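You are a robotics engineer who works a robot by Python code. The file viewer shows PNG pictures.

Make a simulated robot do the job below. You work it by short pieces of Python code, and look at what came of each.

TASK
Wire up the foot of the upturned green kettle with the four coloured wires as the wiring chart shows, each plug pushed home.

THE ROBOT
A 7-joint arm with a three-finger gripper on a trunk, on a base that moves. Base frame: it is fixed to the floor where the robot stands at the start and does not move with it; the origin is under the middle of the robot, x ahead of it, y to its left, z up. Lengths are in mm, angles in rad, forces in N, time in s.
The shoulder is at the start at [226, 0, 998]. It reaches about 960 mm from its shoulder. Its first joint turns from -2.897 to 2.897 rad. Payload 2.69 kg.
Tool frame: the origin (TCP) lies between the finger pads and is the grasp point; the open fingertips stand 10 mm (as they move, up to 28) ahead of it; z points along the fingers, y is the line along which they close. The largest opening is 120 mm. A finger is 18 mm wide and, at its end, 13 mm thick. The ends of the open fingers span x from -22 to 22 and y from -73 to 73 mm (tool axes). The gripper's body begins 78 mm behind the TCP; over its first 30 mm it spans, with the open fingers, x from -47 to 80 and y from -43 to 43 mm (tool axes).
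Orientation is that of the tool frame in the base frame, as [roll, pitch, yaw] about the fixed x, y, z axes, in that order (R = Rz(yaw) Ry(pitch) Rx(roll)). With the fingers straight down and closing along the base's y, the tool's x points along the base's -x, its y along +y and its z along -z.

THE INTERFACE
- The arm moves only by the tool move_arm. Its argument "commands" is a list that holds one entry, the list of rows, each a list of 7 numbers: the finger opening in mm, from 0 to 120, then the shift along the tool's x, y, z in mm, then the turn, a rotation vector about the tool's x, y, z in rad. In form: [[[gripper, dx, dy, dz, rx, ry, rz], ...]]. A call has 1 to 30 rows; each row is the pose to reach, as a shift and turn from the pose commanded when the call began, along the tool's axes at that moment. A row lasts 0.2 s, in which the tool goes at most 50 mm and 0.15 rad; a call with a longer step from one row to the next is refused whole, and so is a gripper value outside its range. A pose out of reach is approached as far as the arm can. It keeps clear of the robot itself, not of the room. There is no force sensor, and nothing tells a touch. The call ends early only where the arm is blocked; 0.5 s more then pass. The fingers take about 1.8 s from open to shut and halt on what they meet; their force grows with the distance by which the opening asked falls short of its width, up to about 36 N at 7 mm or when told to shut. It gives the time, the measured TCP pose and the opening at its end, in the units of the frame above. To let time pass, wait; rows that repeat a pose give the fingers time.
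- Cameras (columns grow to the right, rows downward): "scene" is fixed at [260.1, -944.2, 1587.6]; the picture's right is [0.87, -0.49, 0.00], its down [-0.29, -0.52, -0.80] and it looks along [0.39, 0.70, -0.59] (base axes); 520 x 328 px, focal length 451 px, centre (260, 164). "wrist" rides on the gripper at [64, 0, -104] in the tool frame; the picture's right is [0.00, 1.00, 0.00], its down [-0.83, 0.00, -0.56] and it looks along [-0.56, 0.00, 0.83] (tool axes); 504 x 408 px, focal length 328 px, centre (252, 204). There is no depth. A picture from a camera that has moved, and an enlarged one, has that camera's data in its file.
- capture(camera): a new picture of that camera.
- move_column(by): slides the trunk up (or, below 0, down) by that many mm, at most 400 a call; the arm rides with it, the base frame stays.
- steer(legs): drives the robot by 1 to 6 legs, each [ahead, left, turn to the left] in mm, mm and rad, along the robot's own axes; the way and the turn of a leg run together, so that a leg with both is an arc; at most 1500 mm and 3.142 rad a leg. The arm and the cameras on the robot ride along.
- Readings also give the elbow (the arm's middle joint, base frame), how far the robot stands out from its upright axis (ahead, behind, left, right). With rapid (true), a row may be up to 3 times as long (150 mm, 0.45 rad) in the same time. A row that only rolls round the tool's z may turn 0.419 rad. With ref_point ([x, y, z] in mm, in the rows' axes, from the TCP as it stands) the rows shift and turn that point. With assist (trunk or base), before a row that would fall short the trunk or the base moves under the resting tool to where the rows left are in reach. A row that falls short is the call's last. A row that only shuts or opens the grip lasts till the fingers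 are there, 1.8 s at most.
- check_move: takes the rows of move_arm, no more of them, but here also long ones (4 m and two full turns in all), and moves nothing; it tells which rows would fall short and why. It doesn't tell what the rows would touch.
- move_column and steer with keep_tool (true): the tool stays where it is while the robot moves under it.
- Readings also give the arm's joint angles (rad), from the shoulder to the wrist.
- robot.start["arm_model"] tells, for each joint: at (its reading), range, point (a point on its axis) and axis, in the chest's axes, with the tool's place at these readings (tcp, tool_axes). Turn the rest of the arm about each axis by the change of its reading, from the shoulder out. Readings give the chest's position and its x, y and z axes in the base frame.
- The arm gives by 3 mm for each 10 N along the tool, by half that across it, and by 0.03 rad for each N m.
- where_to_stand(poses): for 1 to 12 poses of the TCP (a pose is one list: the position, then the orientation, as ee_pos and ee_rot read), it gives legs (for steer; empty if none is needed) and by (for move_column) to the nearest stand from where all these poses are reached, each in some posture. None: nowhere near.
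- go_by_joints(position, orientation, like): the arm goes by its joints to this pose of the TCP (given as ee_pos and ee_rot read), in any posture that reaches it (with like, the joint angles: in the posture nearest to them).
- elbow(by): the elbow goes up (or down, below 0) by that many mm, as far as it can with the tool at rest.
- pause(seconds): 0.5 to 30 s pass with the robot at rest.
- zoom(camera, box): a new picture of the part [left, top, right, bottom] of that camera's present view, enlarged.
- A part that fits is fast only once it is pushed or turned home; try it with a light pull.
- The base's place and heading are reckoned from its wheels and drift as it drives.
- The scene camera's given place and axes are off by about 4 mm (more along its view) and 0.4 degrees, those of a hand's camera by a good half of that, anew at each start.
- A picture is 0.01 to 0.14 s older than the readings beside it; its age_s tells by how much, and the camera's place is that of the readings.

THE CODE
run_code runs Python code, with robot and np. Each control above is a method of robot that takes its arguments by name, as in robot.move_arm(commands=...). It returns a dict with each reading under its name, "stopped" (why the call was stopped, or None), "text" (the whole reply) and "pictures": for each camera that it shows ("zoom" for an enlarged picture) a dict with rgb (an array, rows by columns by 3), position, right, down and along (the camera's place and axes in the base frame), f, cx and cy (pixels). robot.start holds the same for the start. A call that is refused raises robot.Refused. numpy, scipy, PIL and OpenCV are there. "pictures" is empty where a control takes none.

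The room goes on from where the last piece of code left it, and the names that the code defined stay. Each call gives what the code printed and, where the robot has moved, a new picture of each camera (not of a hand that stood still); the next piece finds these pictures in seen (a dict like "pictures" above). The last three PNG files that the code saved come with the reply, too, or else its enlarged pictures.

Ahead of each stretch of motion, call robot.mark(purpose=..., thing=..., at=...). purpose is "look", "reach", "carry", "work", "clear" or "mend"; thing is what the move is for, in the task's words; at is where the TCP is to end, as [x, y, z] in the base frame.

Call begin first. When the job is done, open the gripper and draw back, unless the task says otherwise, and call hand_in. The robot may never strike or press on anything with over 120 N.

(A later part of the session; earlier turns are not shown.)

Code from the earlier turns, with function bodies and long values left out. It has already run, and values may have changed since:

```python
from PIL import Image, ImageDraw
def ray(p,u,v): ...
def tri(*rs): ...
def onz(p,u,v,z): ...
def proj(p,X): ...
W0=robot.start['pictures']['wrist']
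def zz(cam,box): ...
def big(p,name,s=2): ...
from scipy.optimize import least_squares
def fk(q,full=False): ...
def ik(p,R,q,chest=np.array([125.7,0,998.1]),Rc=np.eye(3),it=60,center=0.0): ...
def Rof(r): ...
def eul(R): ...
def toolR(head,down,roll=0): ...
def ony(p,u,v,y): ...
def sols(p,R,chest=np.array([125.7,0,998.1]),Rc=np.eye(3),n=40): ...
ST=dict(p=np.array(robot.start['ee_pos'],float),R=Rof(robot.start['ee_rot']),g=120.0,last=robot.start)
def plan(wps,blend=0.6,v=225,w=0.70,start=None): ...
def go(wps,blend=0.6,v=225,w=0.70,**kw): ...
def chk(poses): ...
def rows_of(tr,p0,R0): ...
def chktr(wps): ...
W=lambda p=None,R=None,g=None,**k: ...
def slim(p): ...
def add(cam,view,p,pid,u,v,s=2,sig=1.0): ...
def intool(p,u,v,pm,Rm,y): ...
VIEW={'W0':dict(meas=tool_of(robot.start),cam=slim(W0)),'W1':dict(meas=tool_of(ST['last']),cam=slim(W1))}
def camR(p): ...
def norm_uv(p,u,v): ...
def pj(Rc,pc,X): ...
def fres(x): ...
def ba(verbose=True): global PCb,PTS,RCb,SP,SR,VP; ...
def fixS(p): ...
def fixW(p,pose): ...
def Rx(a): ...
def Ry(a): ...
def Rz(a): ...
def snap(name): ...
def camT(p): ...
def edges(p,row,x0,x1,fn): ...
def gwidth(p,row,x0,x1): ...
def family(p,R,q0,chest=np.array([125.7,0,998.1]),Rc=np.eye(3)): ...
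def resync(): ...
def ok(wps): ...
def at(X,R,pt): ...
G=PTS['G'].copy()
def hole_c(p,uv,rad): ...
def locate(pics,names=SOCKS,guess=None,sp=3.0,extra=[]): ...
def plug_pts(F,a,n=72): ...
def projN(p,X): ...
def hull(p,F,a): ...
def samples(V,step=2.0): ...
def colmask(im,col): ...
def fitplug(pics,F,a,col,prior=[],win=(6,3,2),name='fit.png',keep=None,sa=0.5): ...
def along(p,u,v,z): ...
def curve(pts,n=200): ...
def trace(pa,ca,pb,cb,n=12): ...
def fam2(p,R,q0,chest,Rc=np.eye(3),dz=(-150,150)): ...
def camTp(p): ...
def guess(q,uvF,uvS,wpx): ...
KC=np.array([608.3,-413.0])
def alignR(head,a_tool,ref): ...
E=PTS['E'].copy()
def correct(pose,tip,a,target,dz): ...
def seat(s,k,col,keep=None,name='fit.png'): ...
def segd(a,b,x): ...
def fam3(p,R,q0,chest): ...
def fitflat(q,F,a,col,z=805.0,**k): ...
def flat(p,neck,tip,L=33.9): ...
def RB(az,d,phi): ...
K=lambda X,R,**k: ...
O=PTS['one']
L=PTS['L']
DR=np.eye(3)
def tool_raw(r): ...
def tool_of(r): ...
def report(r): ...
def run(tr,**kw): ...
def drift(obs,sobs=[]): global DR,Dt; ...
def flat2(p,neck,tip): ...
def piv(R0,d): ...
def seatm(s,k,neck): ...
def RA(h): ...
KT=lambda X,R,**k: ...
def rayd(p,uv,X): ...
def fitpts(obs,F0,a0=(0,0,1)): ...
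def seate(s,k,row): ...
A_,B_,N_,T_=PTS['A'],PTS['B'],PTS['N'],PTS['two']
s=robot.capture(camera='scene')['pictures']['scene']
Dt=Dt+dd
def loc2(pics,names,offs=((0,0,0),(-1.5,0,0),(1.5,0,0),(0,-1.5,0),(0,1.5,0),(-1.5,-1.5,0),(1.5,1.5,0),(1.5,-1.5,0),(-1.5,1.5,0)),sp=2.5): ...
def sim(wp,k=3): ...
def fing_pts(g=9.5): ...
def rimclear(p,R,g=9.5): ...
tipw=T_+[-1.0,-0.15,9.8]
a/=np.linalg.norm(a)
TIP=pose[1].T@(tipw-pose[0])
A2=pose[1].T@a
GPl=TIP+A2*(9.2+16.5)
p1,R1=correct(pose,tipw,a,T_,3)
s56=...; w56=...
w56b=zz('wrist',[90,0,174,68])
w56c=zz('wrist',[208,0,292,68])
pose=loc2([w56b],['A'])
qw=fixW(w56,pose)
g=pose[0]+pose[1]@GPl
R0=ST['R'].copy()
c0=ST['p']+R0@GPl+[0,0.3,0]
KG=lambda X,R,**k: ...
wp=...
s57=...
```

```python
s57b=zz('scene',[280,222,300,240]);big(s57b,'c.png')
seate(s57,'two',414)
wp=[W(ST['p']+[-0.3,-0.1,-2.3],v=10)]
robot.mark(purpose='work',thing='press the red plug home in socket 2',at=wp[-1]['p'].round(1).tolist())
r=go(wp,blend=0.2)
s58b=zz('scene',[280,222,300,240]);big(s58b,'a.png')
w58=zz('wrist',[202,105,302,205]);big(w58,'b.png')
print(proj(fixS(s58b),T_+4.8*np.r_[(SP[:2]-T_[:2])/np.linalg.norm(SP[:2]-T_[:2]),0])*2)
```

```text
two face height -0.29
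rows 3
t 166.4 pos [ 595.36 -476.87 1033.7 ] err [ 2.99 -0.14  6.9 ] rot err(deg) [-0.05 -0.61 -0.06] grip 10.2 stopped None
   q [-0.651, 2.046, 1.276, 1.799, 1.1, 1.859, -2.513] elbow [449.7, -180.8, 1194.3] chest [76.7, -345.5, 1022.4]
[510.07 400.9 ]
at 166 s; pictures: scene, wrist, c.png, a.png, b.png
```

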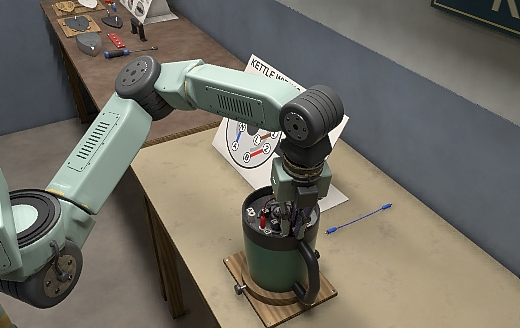

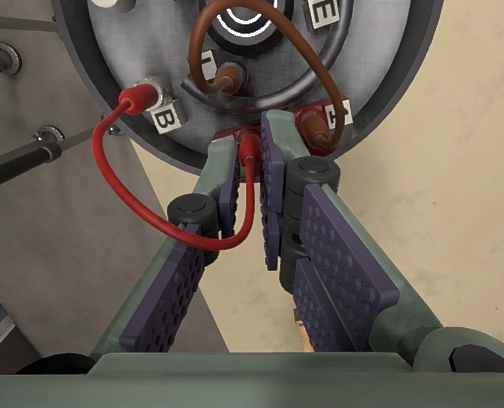

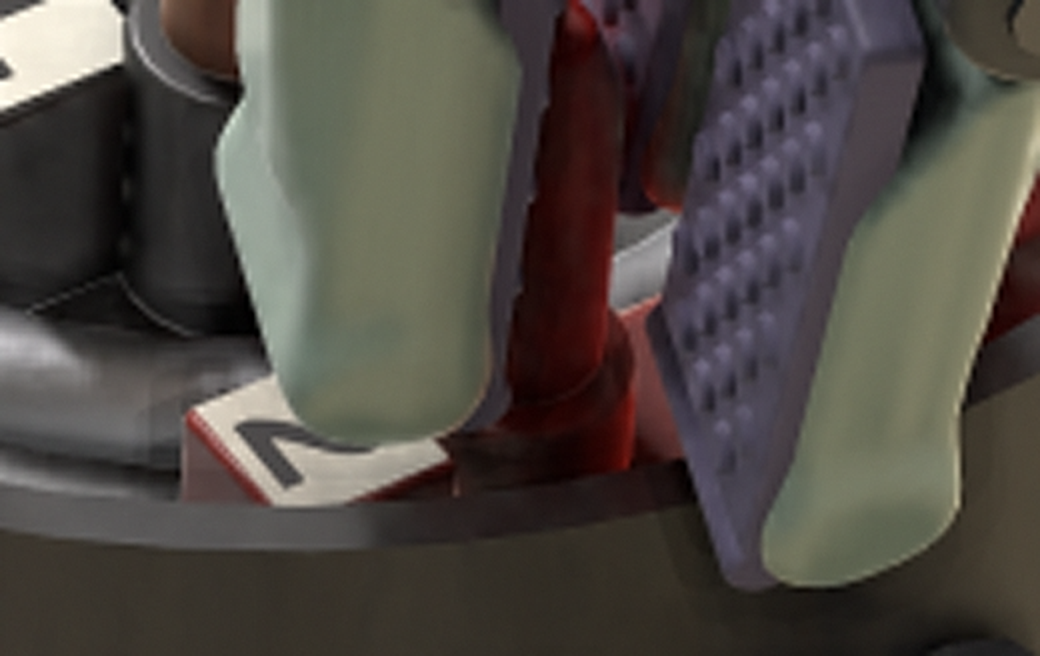

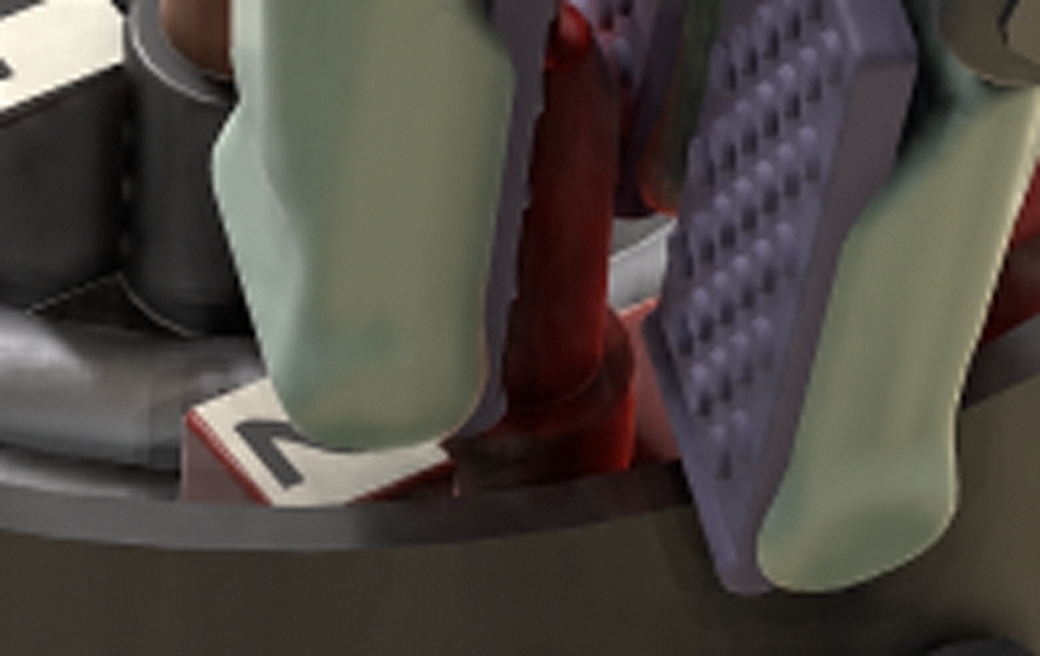

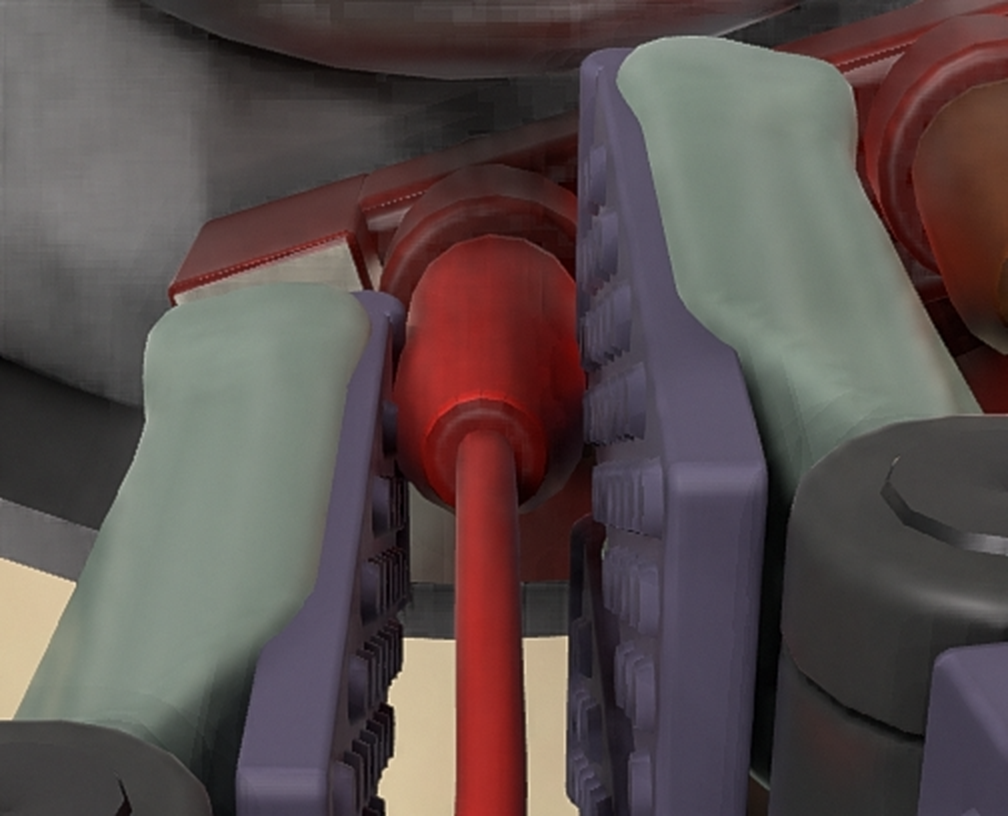

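```python
wp=[W(ST['p']+[0,0.2,7.3],v=15)]
robot.mark(purpose='work',thing='light pull on the red plug in socket 2',at=wp[-1]['p'].round(1).tolist())
r=go(wp,blend=0.2)
s59b=zz('scene',[280,222,300,240]);big(s59b,'a.png')
s59=zz('scene',[320,195,400,245]);big(s59,'b.png')
```

```text
rows 4
t 167.4 pos [ 595.56 -476.87 1033.7 ] err [ 3.19 -0.34 -0.4 ] rot err(deg) [-0.05 -0.25 -0.01] grip 10.2 stopped None
   q [-0.651, 2.047, 1.276, 1.798, 1.094, 1.859, -2.513] elbow [449.7, -180.8, 1194.3] chest [77.4, -345.5, 1021.9]
at 167 s; pictures: scene, wrist, a.png, b.png
```

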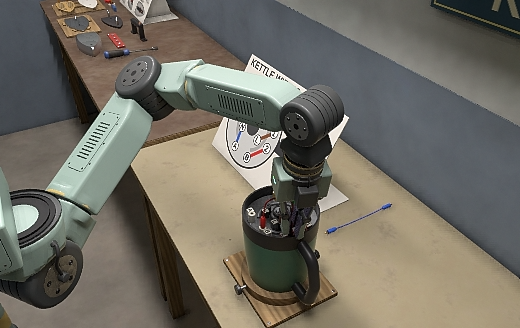

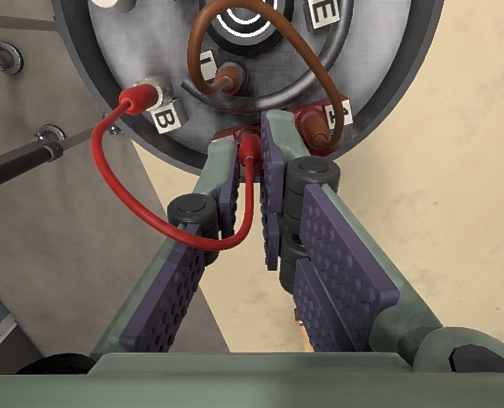

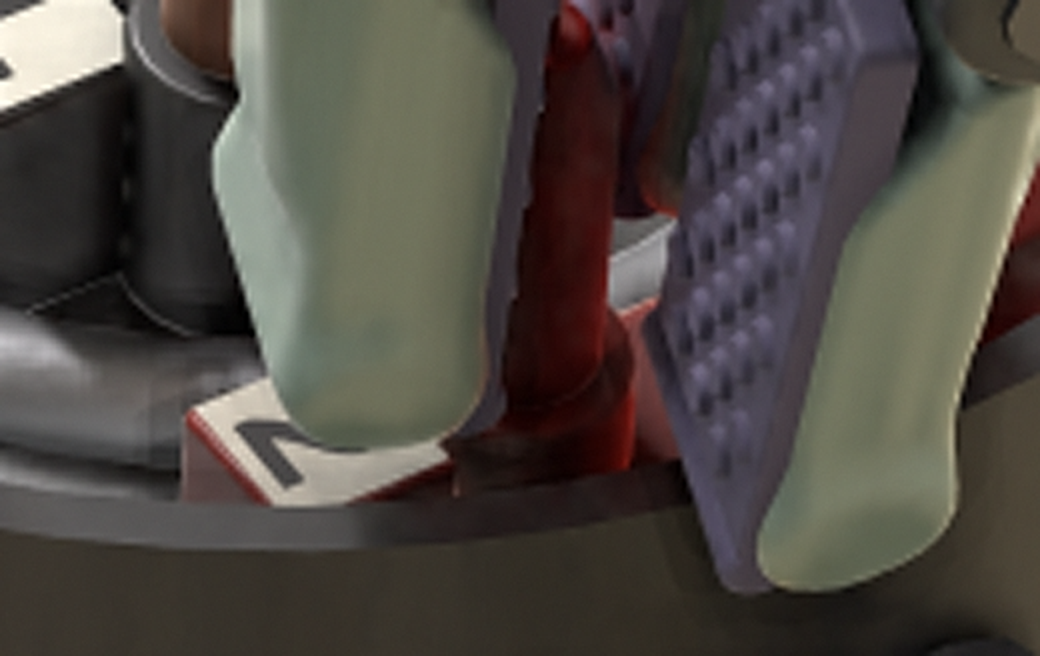

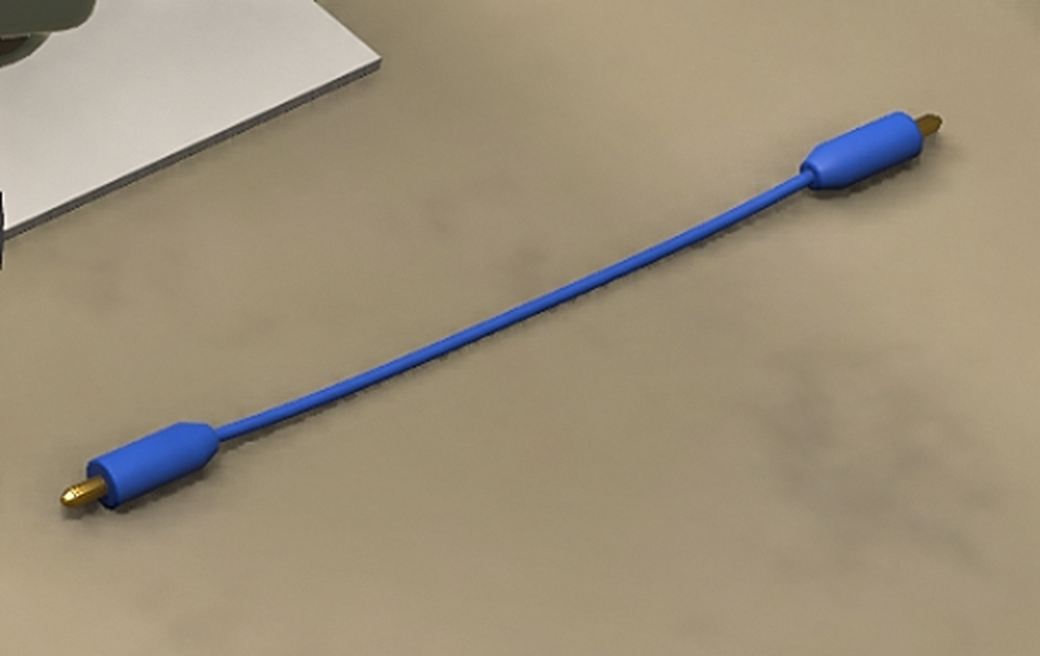

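```python
qs=fixS(s59)
bt=onz(qs,63/2,499/2,803);bn=onz(qs,216/2,436/2,803);bt2=onz(qs,941/2,121/2,803);print(bt,bn,bt2,np.linalg.norm(bn-bt),np.degrees(np.arctan2(*(bn-bt)[1::-1])))
# obstacles as point clouds
def loop(a,b,top=1088,bulge=(0,0)):
    t=np.linspace(0,np.pi,15);return np.c_[(a[0]+b[0])/2+(a[0]-b[0])/2*np.cos(t)+bulge[0]*np.sin(t),(a[1]+b[1])/2+(a[1]-b[1])/2*np.cos(t)+bulge[1]*np.sin(t),1024+(top-1024)*np.sin(t)**0.5]
t=np.linspace(0,2*np.pi,48)
OB={'rim':np.vstack([np.c_[KC[0]+74.5*np.cos(t),KC[1]+74.5*np.sin(t),np.full(48,z)] for z in (1004,970,930,890,850)]),
    'loops':np.nan_to_num(np.vstack([loop(G,E),loop(O,L,bulge=(12,18)),loop(B_,T_,bulge=(-12,-14))]),nan=1024),
    'chart':np.array([[700+150*u,y,803+259*u] for u in np.linspace(0,1,20) for y in np.linspace(-298,136,30)]),
    'handle':np.array([[608,-535,z] for z in range(850,990,10)])}
def segdist(X,a,b):
    d=b-a;t=np.clip((X-a)@d/(d@d),0,1);return np.linalg.norm(X-a-np.outer(t,d),axis=1).min()
def boxdist(X,p,R,lo,hi):
    Y=(X-p)@R;return np.linalg.norm(np.maximum(np.maximum(np.array(lo)-Y,Y-np.array(hi)),0),axis=1).min()
def clear(q,g=24):
    ch=np.array(ST['last']['chest position']);p,R,pts,axs=fk(q,True);P=(pts+ch)@DR.T+Dt;p=DR@(p+ch)+Dt;R=DR@R
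    out={}
    for k,X in OB.items():
        arm=min(segdist(X,P[1],P[3])-60,segdist(X,P[3],P[5])-50,segdist(X,P[5],P[6])-58,segdist(X,p-R[:,2]*130,p-R[:,2]*230)-50)
        hand=min(boxdist(X,p,R,(-47,-43,-130),(80,43,-78)),boxdist(X,p,R,(-22,-g/2-26,-78),(22,g/2+26,-15)),boxdist(X,p,R,(-22,-g/2-13,-25),(22,g/2+13,28)),boxdist(X,p,R,(-80,-30,-160),(0,30,-115)))
        out[k]=(int(arm),int(hand))
    return out
def sim(wp,k=3,q=None):
    q=np.array(ST['last']['joint angles']) if q is None else q;ch=np.array(ST['last']['chest position'])
    tr=plan(wp,blend=0.45)
    for i,(p,R,g) in enumerate(tr):
        q,e=ik(DR.T@(p-Dt),DR.T@R,q,ch)
        if i%k==0 or i==len(tr)-1: print(i,p.round(0),q,round(e,3),(fk(q,True)[2][3]+ch).round(0),list(clear(q,g).values()))
    return q
print(np.array(fk(np.array(ST['last']['joint angles']),True)[2])+ST['last']['chest position'])
p0=ST['p'].copy();bk=-np.array([np.cos(np.radians(73)),np.sin(np.radians(73)),0])
Rp=RB(0,90,3);hov=at(bn+[0,0,20],Rp,[1.1,0.3,24.1])
wp=[W(g=12,T=0.3),W(p0+[0,0,2],g=16,T=0.35),W(p0+bk*14+[0,0,10],v=60),W(p0+bk*44+[0,0,20],v=120),W([640,-540,1065],toolR(55,84),g=20),W([740,-480,1010],toolR(20,88),g=24),W([795,-385,910],RB(2,90,4)),W(hov,Rp,v=150)]
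print(ok(wp));q=sim(wp,2)
```

```text
[ 775.29 -354.49  803.  ] [ 810.04 -355.31  803.  ] [ 990.21 -355.8   803.  ] 34.754067215471494 -1.3554990593679377
[[ 177.4  -345.5  1121.9 ]
 [ 177.4  -345.5  1021.9 ]
 [ 253.81 -287.32 1071.39]
 [ 448.62 -181.32 1196.1 ]
 [ 511.52 -277.96 1230.96]
 [ 585.56 -508.48 1267.23]
 [ 586.34 -497.98 1198.02]]
20 every row is in reach
True
0 [ 592. -477. 1034.] [-0.65  2.05  1.28  1.8   1.09  1.86 -2.52] 0.0 [ 449. -182. 1196.] [(108, 0), (34, 0), (288, 234), (137, 43)]
2 [ 592. -477. 1035.] [-0.65  2.05  1.28  1.8   1.09  1.86 -2.51] 0.0 [ 449. -182. 1196.] [(109, 0), (34, 0), (288, 234), (137, 43)]
4 [ 590. -483. 1040.] [-0.63  2.06  1.27  1.78  1.08  1.87 -2.52] 0.0 [ 450. -188. 1199.] [(115, 6), (40, 0), (295, 241), (141, 40)]
6 [ 587. -512. 1052.] [-0.55  2.08  1.28  1.73  1.06  1.88 -2.53] 0.0 [ 458. -212. 1207.] [(132, 23), (64, 16), (320, 266), (151, 41)]
8 [ 625. -533. 1061.] [-0.47  2.05  1.29  1.6   1.15  1.89 -2.27] 0.0 [ 475. -234. 1196.] [(145, 34), (88, 34), (312, 262), (160, 51)]
10 [ 672. -521. 1047.] [-0.46  1.97  1.3   1.5   1.25  1.88 -1.89] 0.0 [ 487. -232. 1171.] [(131, 29), (81, 38), (267, 219), (155, 53)]
12 [ 717. -494. 1023.] [-0.47  1.89  1.32  1.41  1.33  1.86 -1.5 ] 0.0 [ 495. -224. 1145.] [(109, 30), (71, 43), (209, 156), (154, 95)]
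14 [ 755. -453.  982.] [-0.49  1.82  1.36  1.32  1.41  1.84 -1.13] 0.0 [ 500. -212. 1117.] [(81, 41), (41, 43), (142, 98), (160, 138)]
16 [ 787. -399.  923.] [-0.53  1.74  1.43  1.26  1.5   1.79 -0.82] 0.0 [ 500. -195. 1087.] [(64, 41), (26, 64), (69, 59), (181, 148)]
18 [ 804. -367.  870.] [-0.57  1.67  1.48  1.23  1.56  1.73 -0.68] 0.0 [ 499. -183. 1060.] [(50, 42), (31, 83), (24, 30), (200, 174)]
20 [ 809. -356.  847.] [-0.58  1.64  1.5   1.22  1.58  1.69 -0.64] 0.0 [ 497. -179. 1048.] [(42, 47), (37, 89), (9, 19), (207, 186)]
at 167 s; pictures: scene, wrist
```

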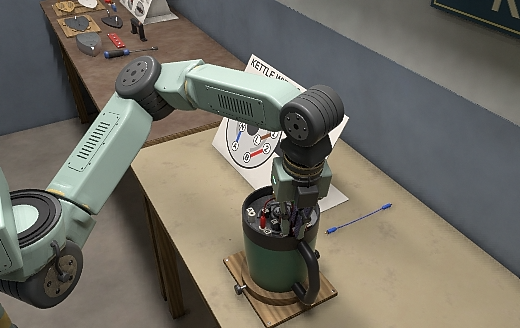

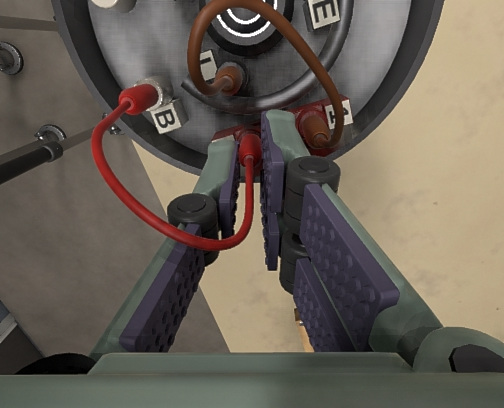

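```python
sc=zz('scene',[310,95,390,195]);big(sc,'a.png');big(s,'b.png')
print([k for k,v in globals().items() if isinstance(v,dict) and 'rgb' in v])
print(VIEW.keys())
big(W0,'c.png') if 'rgb' in W0 else None
```

```text
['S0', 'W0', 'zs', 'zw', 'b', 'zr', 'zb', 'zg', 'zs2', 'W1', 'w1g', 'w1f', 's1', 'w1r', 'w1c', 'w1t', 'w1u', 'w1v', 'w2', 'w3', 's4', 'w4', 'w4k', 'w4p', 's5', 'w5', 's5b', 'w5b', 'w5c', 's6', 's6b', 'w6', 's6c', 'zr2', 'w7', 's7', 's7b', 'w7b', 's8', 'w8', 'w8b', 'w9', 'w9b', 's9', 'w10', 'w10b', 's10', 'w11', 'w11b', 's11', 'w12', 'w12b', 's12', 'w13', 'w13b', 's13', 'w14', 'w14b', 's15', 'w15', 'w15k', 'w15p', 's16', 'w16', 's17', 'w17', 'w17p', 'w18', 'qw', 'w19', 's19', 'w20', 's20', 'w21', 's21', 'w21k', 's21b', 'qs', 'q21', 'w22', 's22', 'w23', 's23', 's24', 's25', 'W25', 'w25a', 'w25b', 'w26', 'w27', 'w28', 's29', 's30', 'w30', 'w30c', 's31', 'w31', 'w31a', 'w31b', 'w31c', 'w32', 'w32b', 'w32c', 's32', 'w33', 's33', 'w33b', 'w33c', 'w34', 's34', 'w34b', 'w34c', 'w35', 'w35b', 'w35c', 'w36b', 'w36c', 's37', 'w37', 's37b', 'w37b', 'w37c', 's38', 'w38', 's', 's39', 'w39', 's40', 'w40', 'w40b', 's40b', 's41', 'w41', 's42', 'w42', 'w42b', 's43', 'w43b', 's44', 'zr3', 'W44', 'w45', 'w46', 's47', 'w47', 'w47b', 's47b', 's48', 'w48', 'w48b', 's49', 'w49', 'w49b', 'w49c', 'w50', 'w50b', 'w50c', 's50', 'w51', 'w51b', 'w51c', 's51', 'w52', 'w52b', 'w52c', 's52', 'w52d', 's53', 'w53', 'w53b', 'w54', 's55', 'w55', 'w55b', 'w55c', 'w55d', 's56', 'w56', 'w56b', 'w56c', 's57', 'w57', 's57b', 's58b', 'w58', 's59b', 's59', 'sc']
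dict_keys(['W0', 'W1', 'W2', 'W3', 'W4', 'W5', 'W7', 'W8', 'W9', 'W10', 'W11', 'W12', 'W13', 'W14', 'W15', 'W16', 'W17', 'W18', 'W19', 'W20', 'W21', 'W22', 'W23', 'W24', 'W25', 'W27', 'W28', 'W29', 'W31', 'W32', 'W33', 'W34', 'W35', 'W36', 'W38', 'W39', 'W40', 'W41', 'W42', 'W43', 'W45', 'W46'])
at 167 s; pictures: a.png, b.png, c.png
```

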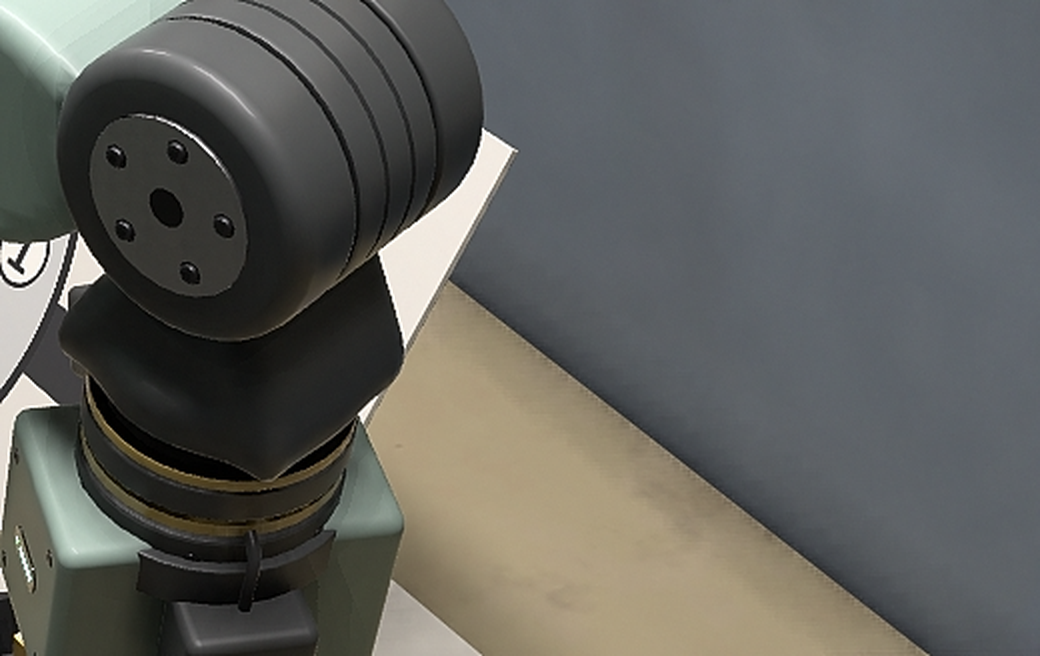

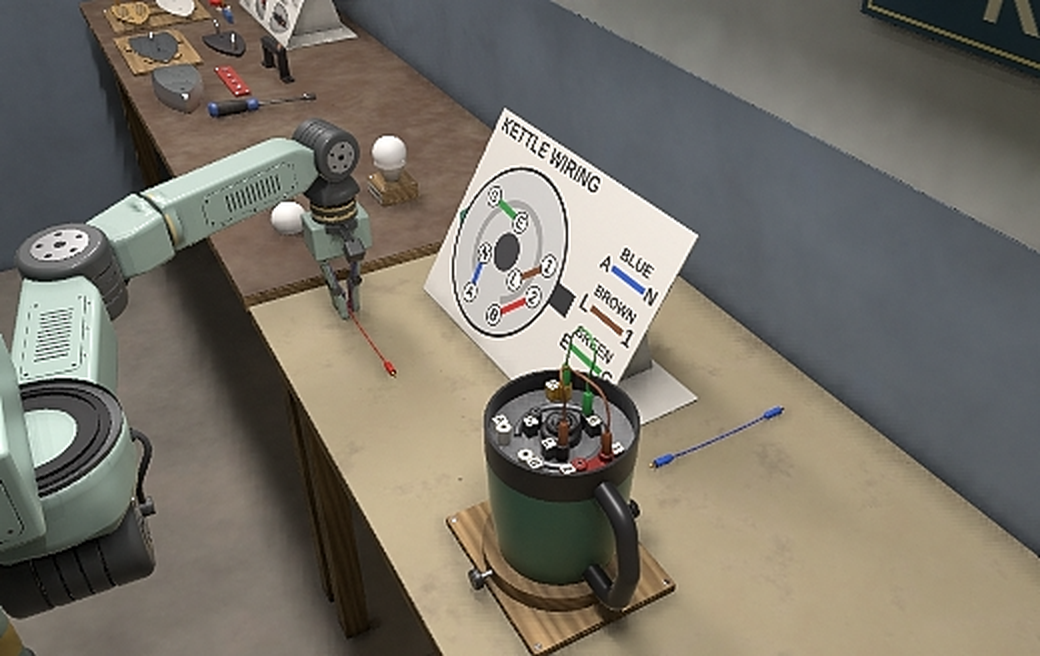

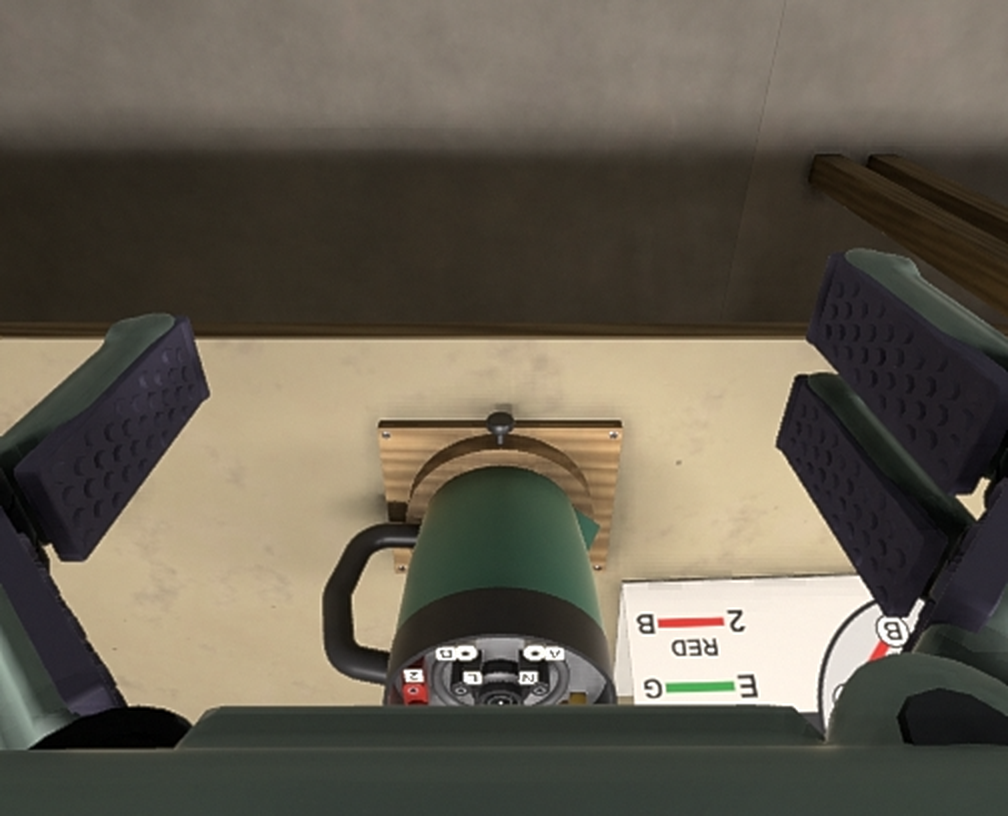

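```python
qs=fixS(s);q0=fixW(W0,VIEW['W0']['meas']);qc=fixS(sc)
def corners(x):
    BR=np.r_[x[0],x[1],x[6]];u=np.array([-np.sin(x[2]),np.cos(x[2]),0]);n=np.array([np.cos(x[2]),np.sin(x[2]),0]);v=n*np.sin(x[3])+np.array([0,0,1])*np.cos(x[3])
    return BR,BR+u*x[4],BR+v*x[5],BR+u*x[4]+v*x[5]
def res(x):
    BR,BL,TR,TL=corners(x)
    return np.r_[rayd(q0,(622,581),BR),rayd(qs,(425,288.5),BL),rayd(qs,(505,109),TL),rayd(qc,(516,151),TR),(x[6]-803)/2]
rr=least_squares(res,[700,-298,0,0.5,430,300,803]);print(rr.x,rr.fun.round(1),np.array(corners(rr.x)))
BR,BL,TR,TL=corners(rr.x)
OB['chart']=np.array([BR+(BL-BR)*a+(TR-BR)*b for a in np.linspace(0,1,44) for b in np.linspace(0,1,31)])
qq=np.array(ST['last']['joint angles']);ch=np.array(ST['last']['chest position']);p,R,pts,axs=fk(qq,True);P=(pts+ch)@DR.T+Dt;ax=DR@axs[5]
print(ax,P[5])
im=Image.fromarray(sc['rgb']).resize((1040,656));d=ImageDraw.Draw(im)
u=np.cross(ax,[0,0,1]);u/=np.linalg.norm(u);v=np.cross(ax,u)
for h in(-40,40):
    d.line([tuple(proj(qc,P[5]+ax*h+35*(u*np.cos(t)+v*np.sin(t)))*2) for t in np.linspace(0,6.3,40)],fill=(255,0,255))
d.line([tuple(proj(qc,P[5]+ax*h)*2) for h in(-40,40)],fill=(0,255,255));im.save('a.png')
```

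```text
[ 716.14 -293.3     0.04    0.52  420.16  300.02  802.26] [-0.2  0.7  0.   0.3 -0.3 -0.3 -0.5  0.4  0.3  0.4 -0.6 -0.2 -0.4] [[ 716.14 -293.3   802.26]
 [ 698.73  126.5   802.26]
 [ 864.2  -287.16 1063.13]
 [ 846.79  132.64 1063.13]]
[0.95 0.32 0.06] [ 590.79 -511.07 1267.23]
at 167 s; pictures: a.png
```

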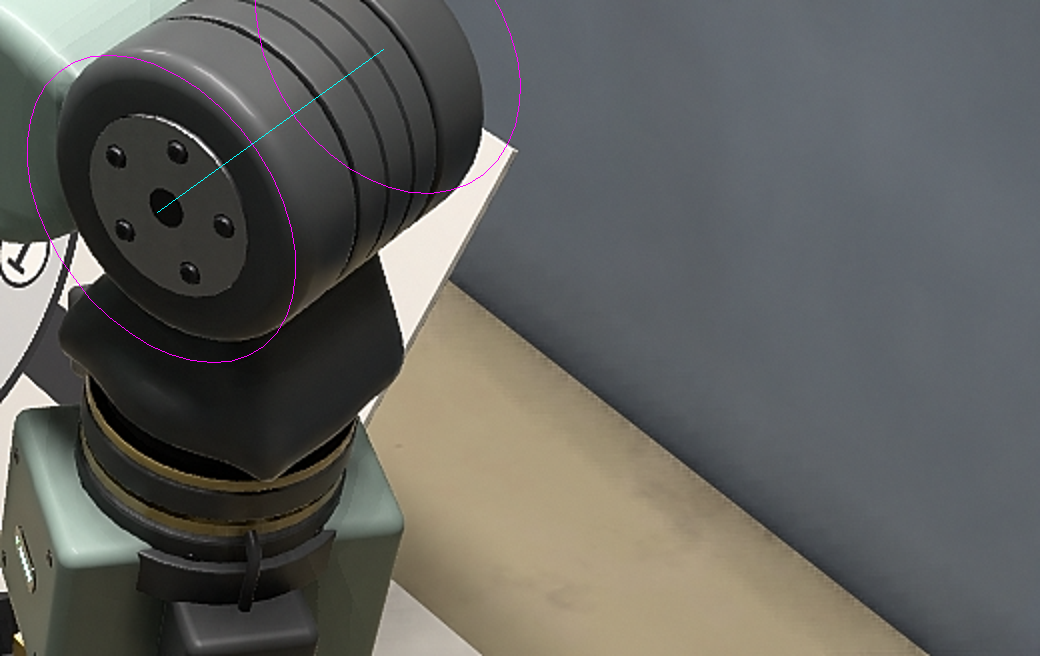

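```python
def clear(q,g=24):
    ch=np.array(ST['last']['chest position']);p,R,pts,axs=fk(q,True);P=(pts+ch)@DR.T+Dt;p=DR@(p+ch)+Dt;R=DR@R
    out={}
    for k,X in OB.items():
        arm=min(segdist(X,P[1],P[3])-55,segdist(X,P[3],P[4])-50,segdist(X,P[4],P[5])-40,segdist(X,P[5],P[6])-48,segdist(X,p-R[:,2]*130,p-R[:,2]*200)-45)
        hand=min(boxdist(X,p,R,(-47,-43,-135),(47,43,-78)),boxdist(X,p,R,(0,-22,-135),(80,22,-78)),boxdist(X,p,R,(-22,-g/2-26,-78),(22,g/2+26,-15)),boxdist(X,p,R,(-22,-g/2-13,-25),(22,g/2+13,28)),boxdist(X,p,R,(-80,-25,-160),(0,25,-115)))
        out[k]=(int(arm),int(hand))
    return out
Rp=RB(-1,90,0);hov=at(bn+[0,0,20],Rp,[1.1,0.3,24.1])
wp=[W(g=12,T=0.3),W(p0+[0,0,2],g=16,T=0.35),W(p0+bk*14+[0,0,10],v=60),W(p0+bk*44+[0,0,20],v=120),W([640,-540,1065],toolR(55,84),g=20),W([740,-480,1010],toolR(20,88),g=24),W([798,-382,910],RB(1,90,2)),W(hov,Rp,v=150)]
q=sim(wp,4)
GP=np.array([-6.3,0.5,24.1]);TIP=np.array([-32.6,0.2,24.1])
g0=hov+Rp@GP-[0,0,20];Ra_=toolR(-112,2,-0.5)
def bluecarry(g0):
    return [K(g0+[2,0,22],RB(-1,90,3),v=120),K(g0+[18,-2,75],RB(-2,90,18)),K(g0+[40,-5,150],RB(-6,85,34)),K(g0+[25,-5,245],RB(-25,68,42)),K([750,-320,1120],RB(-75,48,42)),K([645,-245,1105],RB(-122,25,42)),K([560,-290,1062],toolR(-106,4)),KT([551,-362,1018],Ra_,v=150),KT(A_+[0,0,6],Ra_,v=80)]
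sv=dict(ST);ST['p'],ST['R'],ST['g']=hov-[0,0,20],Rp,6.5
q2=sim(bluecarry(g0),2,q)
ST.update(sv)
```

```text
0 [ 592. -477. 1034.] [-0.65  2.05  1.28  1.8   1.09  1.86 -2.52] 0.0 [ 449. -182. 1196.] [(113, 0), (39, 0), (308, 252), (142, 43)]
4 [ 590. -483. 1040.] [-0.63  2.06  1.27  1.78  1.08  1.87 -2.52] 0.0 [ 450. -188. 1199.] [(120, 6), (45, 0), (316, 258), (146, 40)]
8 [ 626. -533. 1061.] [-0.46  2.05  1.29  1.6   1.15  1.89 -2.27] 0.0 [ 475. -234. 1195.] [(150, 34), (93, 34), (319, 280), (165, 51)]
12 [ 717. -494. 1022.] [-0.47  1.89  1.32  1.41  1.34  1.86 -1.49] 0.0 [ 495. -224. 1144.] [(114, 30), (76, 43), (229, 180), (159, 96)]
16 [ 789. -397.  924.] [-0.54  1.73  1.41  1.26  1.49  1.78 -0.8 ] 0.0 [ 499. -192. 1085.] [(72, 43), (53, 66), (83, 64), (191, 156)]
20 [ 809. -355.  847.] [-0.6   1.62  1.47  1.22  1.56  1.68 -0.6 ] 0.0 [ 494. -172. 1043.] [(69, 50), (68, 89), (21, 21), (223, 197)]
0 [ 809. -355.  832.] [-0.6   1.6   1.49  1.23  1.58  1.66 -0.61] 0.0 [ 495. -173. 1037.] [(62, 50), (66, 94), (22, 22), (221, 196)]
2 [ 818. -360.  874.] [-0.49  1.7   1.53  1.15  1.61  1.76 -0.61] 0.0 [ 508. -208. 1070.] [(66, 54), (45, 97), (49, 41), (213, 183)]
4 [ 835. -369.  934.] [-0.34  1.82  1.63  1.03  1.72  1.86 -0.56] 0.0 [ 518. -263. 1110.] [(74, 68), (26, 108), (93, 58), (203, 176)]
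6 [ 839. -374.  997.] [-0.35  1.94  1.66  1.16  1.81  1.86 -0.56] 0.0 [ 507. -264. 1148.] [(111, 78), (48, 95), (126, 52), (205, 175)]
8 [ 823. -373. 1052.] [-0.53  2.04  1.56  1.47  1.86  1.74 -0.6 ] 0.0 [ 472. -215. 1186.] [(118, 86), (86, 61), (155, 56), (199, 181)]
10 [ 800. -361. 1083.] [-0.78  2.06  1.39  1.72  1.87  1.56 -0.53] 0.0 [ 427. -150. 1196.] [(126, 90), (69, 34), (173, 64), (211, 199)]
12 [ 775. -344. 1104.] [-1.01  1.97  1.21  1.89  1.84  1.37 -0.34] 0.0 [ 378.  -86. 1174.] [(140, 103), (66, 46), (190, 79), (238, 230)]
14 [ 749. -328. 1125.] [-1.18  1.83  1.06  1.97  1.73  1.21 -0.06] 0.0 [ 337.  -39. 1129.] [(156, 117), (93, 73), (214, 100), (275, 260)]
16 [ 722. -306. 1135.] [-1.27  1.65  0.95  1.96  1.51  1.14  0.3 ] 0.0 [ 310.  -13. 1070.] [(173, 124), (129, 91), (230, 122), (315, 273)]
18 [ 694. -279. 1130.] [-1.3   1.48  0.87  1.87  1.23  1.22  0.64] 0.0 [ 301.   -6. 1012.] [(191, 117), (167, 93), (232, 141), (354, 277)]
20 [ 666. -251. 1124.] [-1.28  1.36  0.81  1.73  0.99  1.4   0.9 ] 0.0 [306. -11. 972.] [(214, 117), (204, 98), (225, 163), (391, 290)]
22 [ 636. -232. 1115.] [-1.24  1.3   0.77  1.59  0.79  1.59  1.04] 0.0 [317. -20. 949.] [(228, 117), (229, 115), (214, 183), (411, 301)]
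24 [ 603. -246. 1094.] [-1.2   1.22  0.8   1.57  0.64  1.71  1.  ] 0.0 [325. -31. 921.] [(204, 94), (212, 99), (198, 176), (394, 279)]
26 [ 573. -270. 1073.] [-1.18  1.13  0.85  1.62  0.5   1.76  0.94] 0.0 [330. -46. 888.] [(165, 61), (182, 89), (162, 162), (359, 247)]
28 [ 562. -319. 1057.] [-1.13  1.06  0.9   1.7   0.49  1.72  0.92] 0.0 [342. -64. 866.] [(107, 29), (128, 69), (139, 150), (302, 196)]
30 [ 563. -358. 1044.] [-1.09  1.03  0.94  1.75  0.52  1.66  0.93] 0.0 [351. -76. 854.] [(65, 17), (87, 45), (126, 140), (259, 156)]
32 [ 565. -371. 1039.] [-1.07  1.02  0.95  1.77  0.54  1.64  0.94] 0.0 [354. -80. 851.] [(51, 12), (75, 34), (122, 136), (246, 142)]
at 167 s; pictures: none, as the robot has not moved
```

```python
if ok(wp):
    robot.mark(purpose='reach',thing='blue wire, first plug',at=hov.round(1).tolist())
    r=go(wp,blend=0.4)
    w60=zz('wrist',[197,125,307,214]);big(w60,'b.png')
    s60=zz('scene',[235,180,335,245]);big(s60,'a.png')
```

```text
20 every row is in reach
rows 21
t 172.2 pos [ 809.54 -354.27  848.2 ] err [0.59 0.72 1.1 ] rot err(deg) [-0.03  0.   -0.14] grip 23.5 stopped None
   q [-0.602, 1.662, 1.527, 1.222, 1.499, 1.642, -0.597] elbow [493.5, -172.7, 1056.5] chest [77.3, -345.6, 1022.0]
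at 172 s; pictures: scene, wrist, b.png, a.png
```

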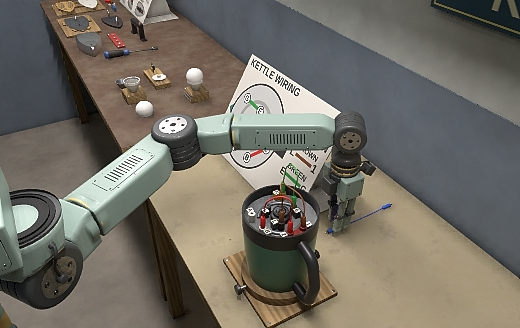

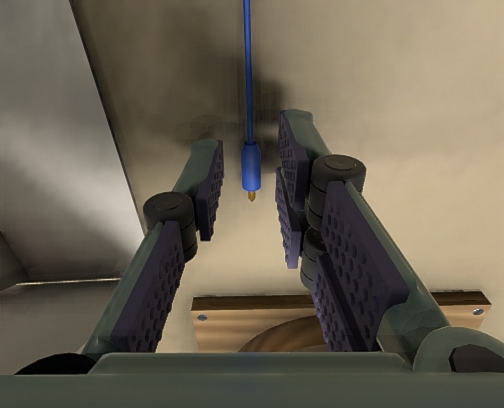

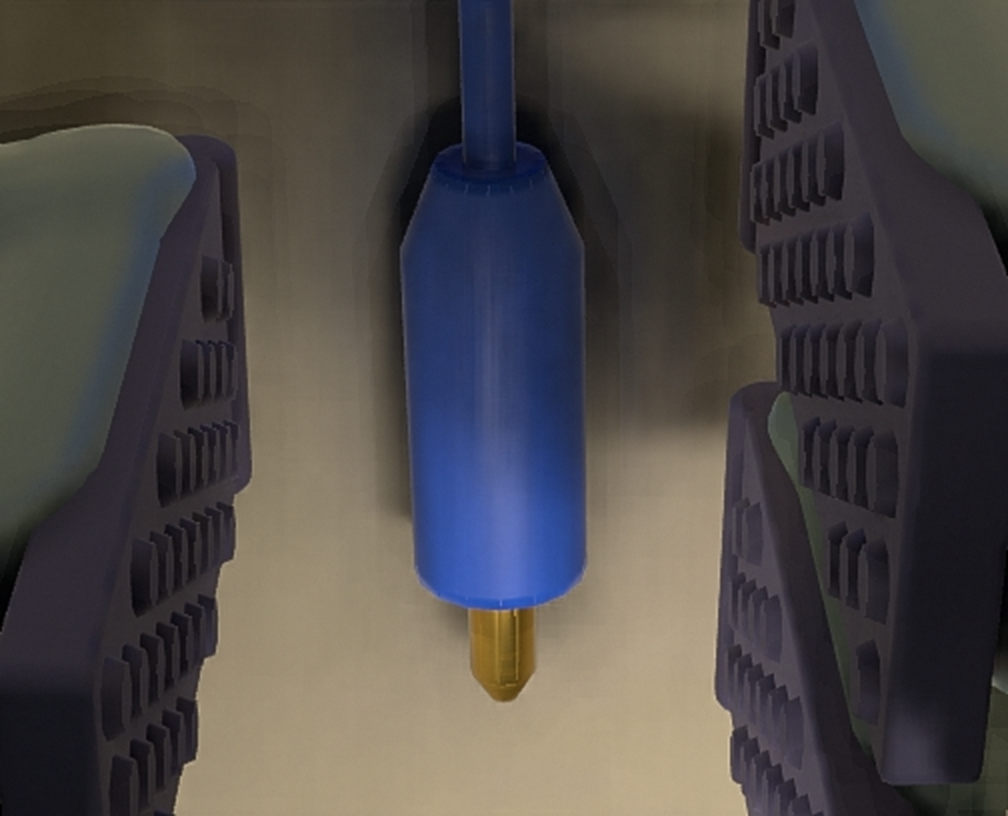

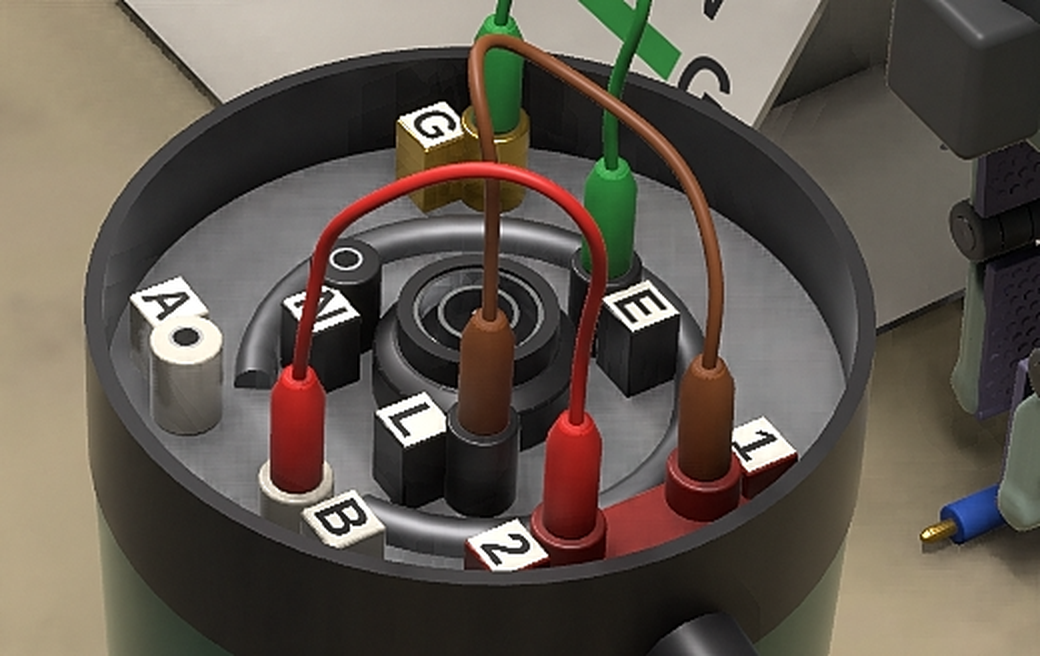

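```python
for k,row in [('B',492),('two',540),('one',481),('L',436)]: seate(s60,k,row)
n,t=flat(w60,(490,165),(504,702))
print(np.degrees(np.arctan2(n[1]-t[1],n[0]-t[0])))
pose=tool_of(ST['last']);print(pose[0]+pose[1]@n,pose[0]+pose[1]@t)
qs=fixS(s60);X,e=tri(ray(qs,921/2,536/2),ray(fixW(w60,pose),504/2,702/2));print(X,e,pose[1].T@(X-pose[0]))
```

```text
B face height 0.23
two face height -0.56
one face height -0.17
L face height 0.03
z 43.1 neck [ 0.84  0.54 43.09] tip [-33.05   1.39  43.09]
-1.4369681410991006
[ 810.36 -354.86  805.11] [ 776.47 -355.04  805.11]
[ 775.06 -354.77  803.29] [0.31, 0.31] [-34.46   1.16  44.91]
at 172 s; pictures: none, as the robot has not moved
```

```python
q=camT(w60);n=onz(q,490/2,166/2,44.4);t=onz(q,504/2,702/2,44.4);print(n,t,np.linalg.norm(n-t))
Rg=ST['R']@Rz(-1.6);X=ST['p']+ST['R']@n
tg=at(X,Rg,[1.1,0.45,24.0]);print(tg)
wp=[W(tg,Rg,g=18,v=60),W(g=6.5,T=0.6),W(T=0.3)]
if ok(wp):
    robot.mark(purpose='reach',thing='blue wire, first plug',at=tg.round(1).tolist())
    r=go(wp,blend=0.25)
    w61=zz('wrist',[192,145,312,242]);big(w61,'b.png')
```

```text
[ 0.22  0.54 44.4 ] [-33.91   1.4   44.4 ] 34.14258019008661
[ 808.05 -355.1   826.7 ]
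8 every row is in reach
rows 8
t 175.0 pos [ 808.73 -353.28  828.7 ] err [0.68 1.82 2.  ] rot err(deg) [ 0.03 -0.06  0.04] grip 9.1 stopped None
   q [-0.607, 1.637, 1.548, 1.236, 1.517, 1.614, -0.634] elbow [490.1, -165.9, 1046.2] chest [77.2, -345.6, 1022.0]
at 175 s; pictures: scene, wrist, b.png
```

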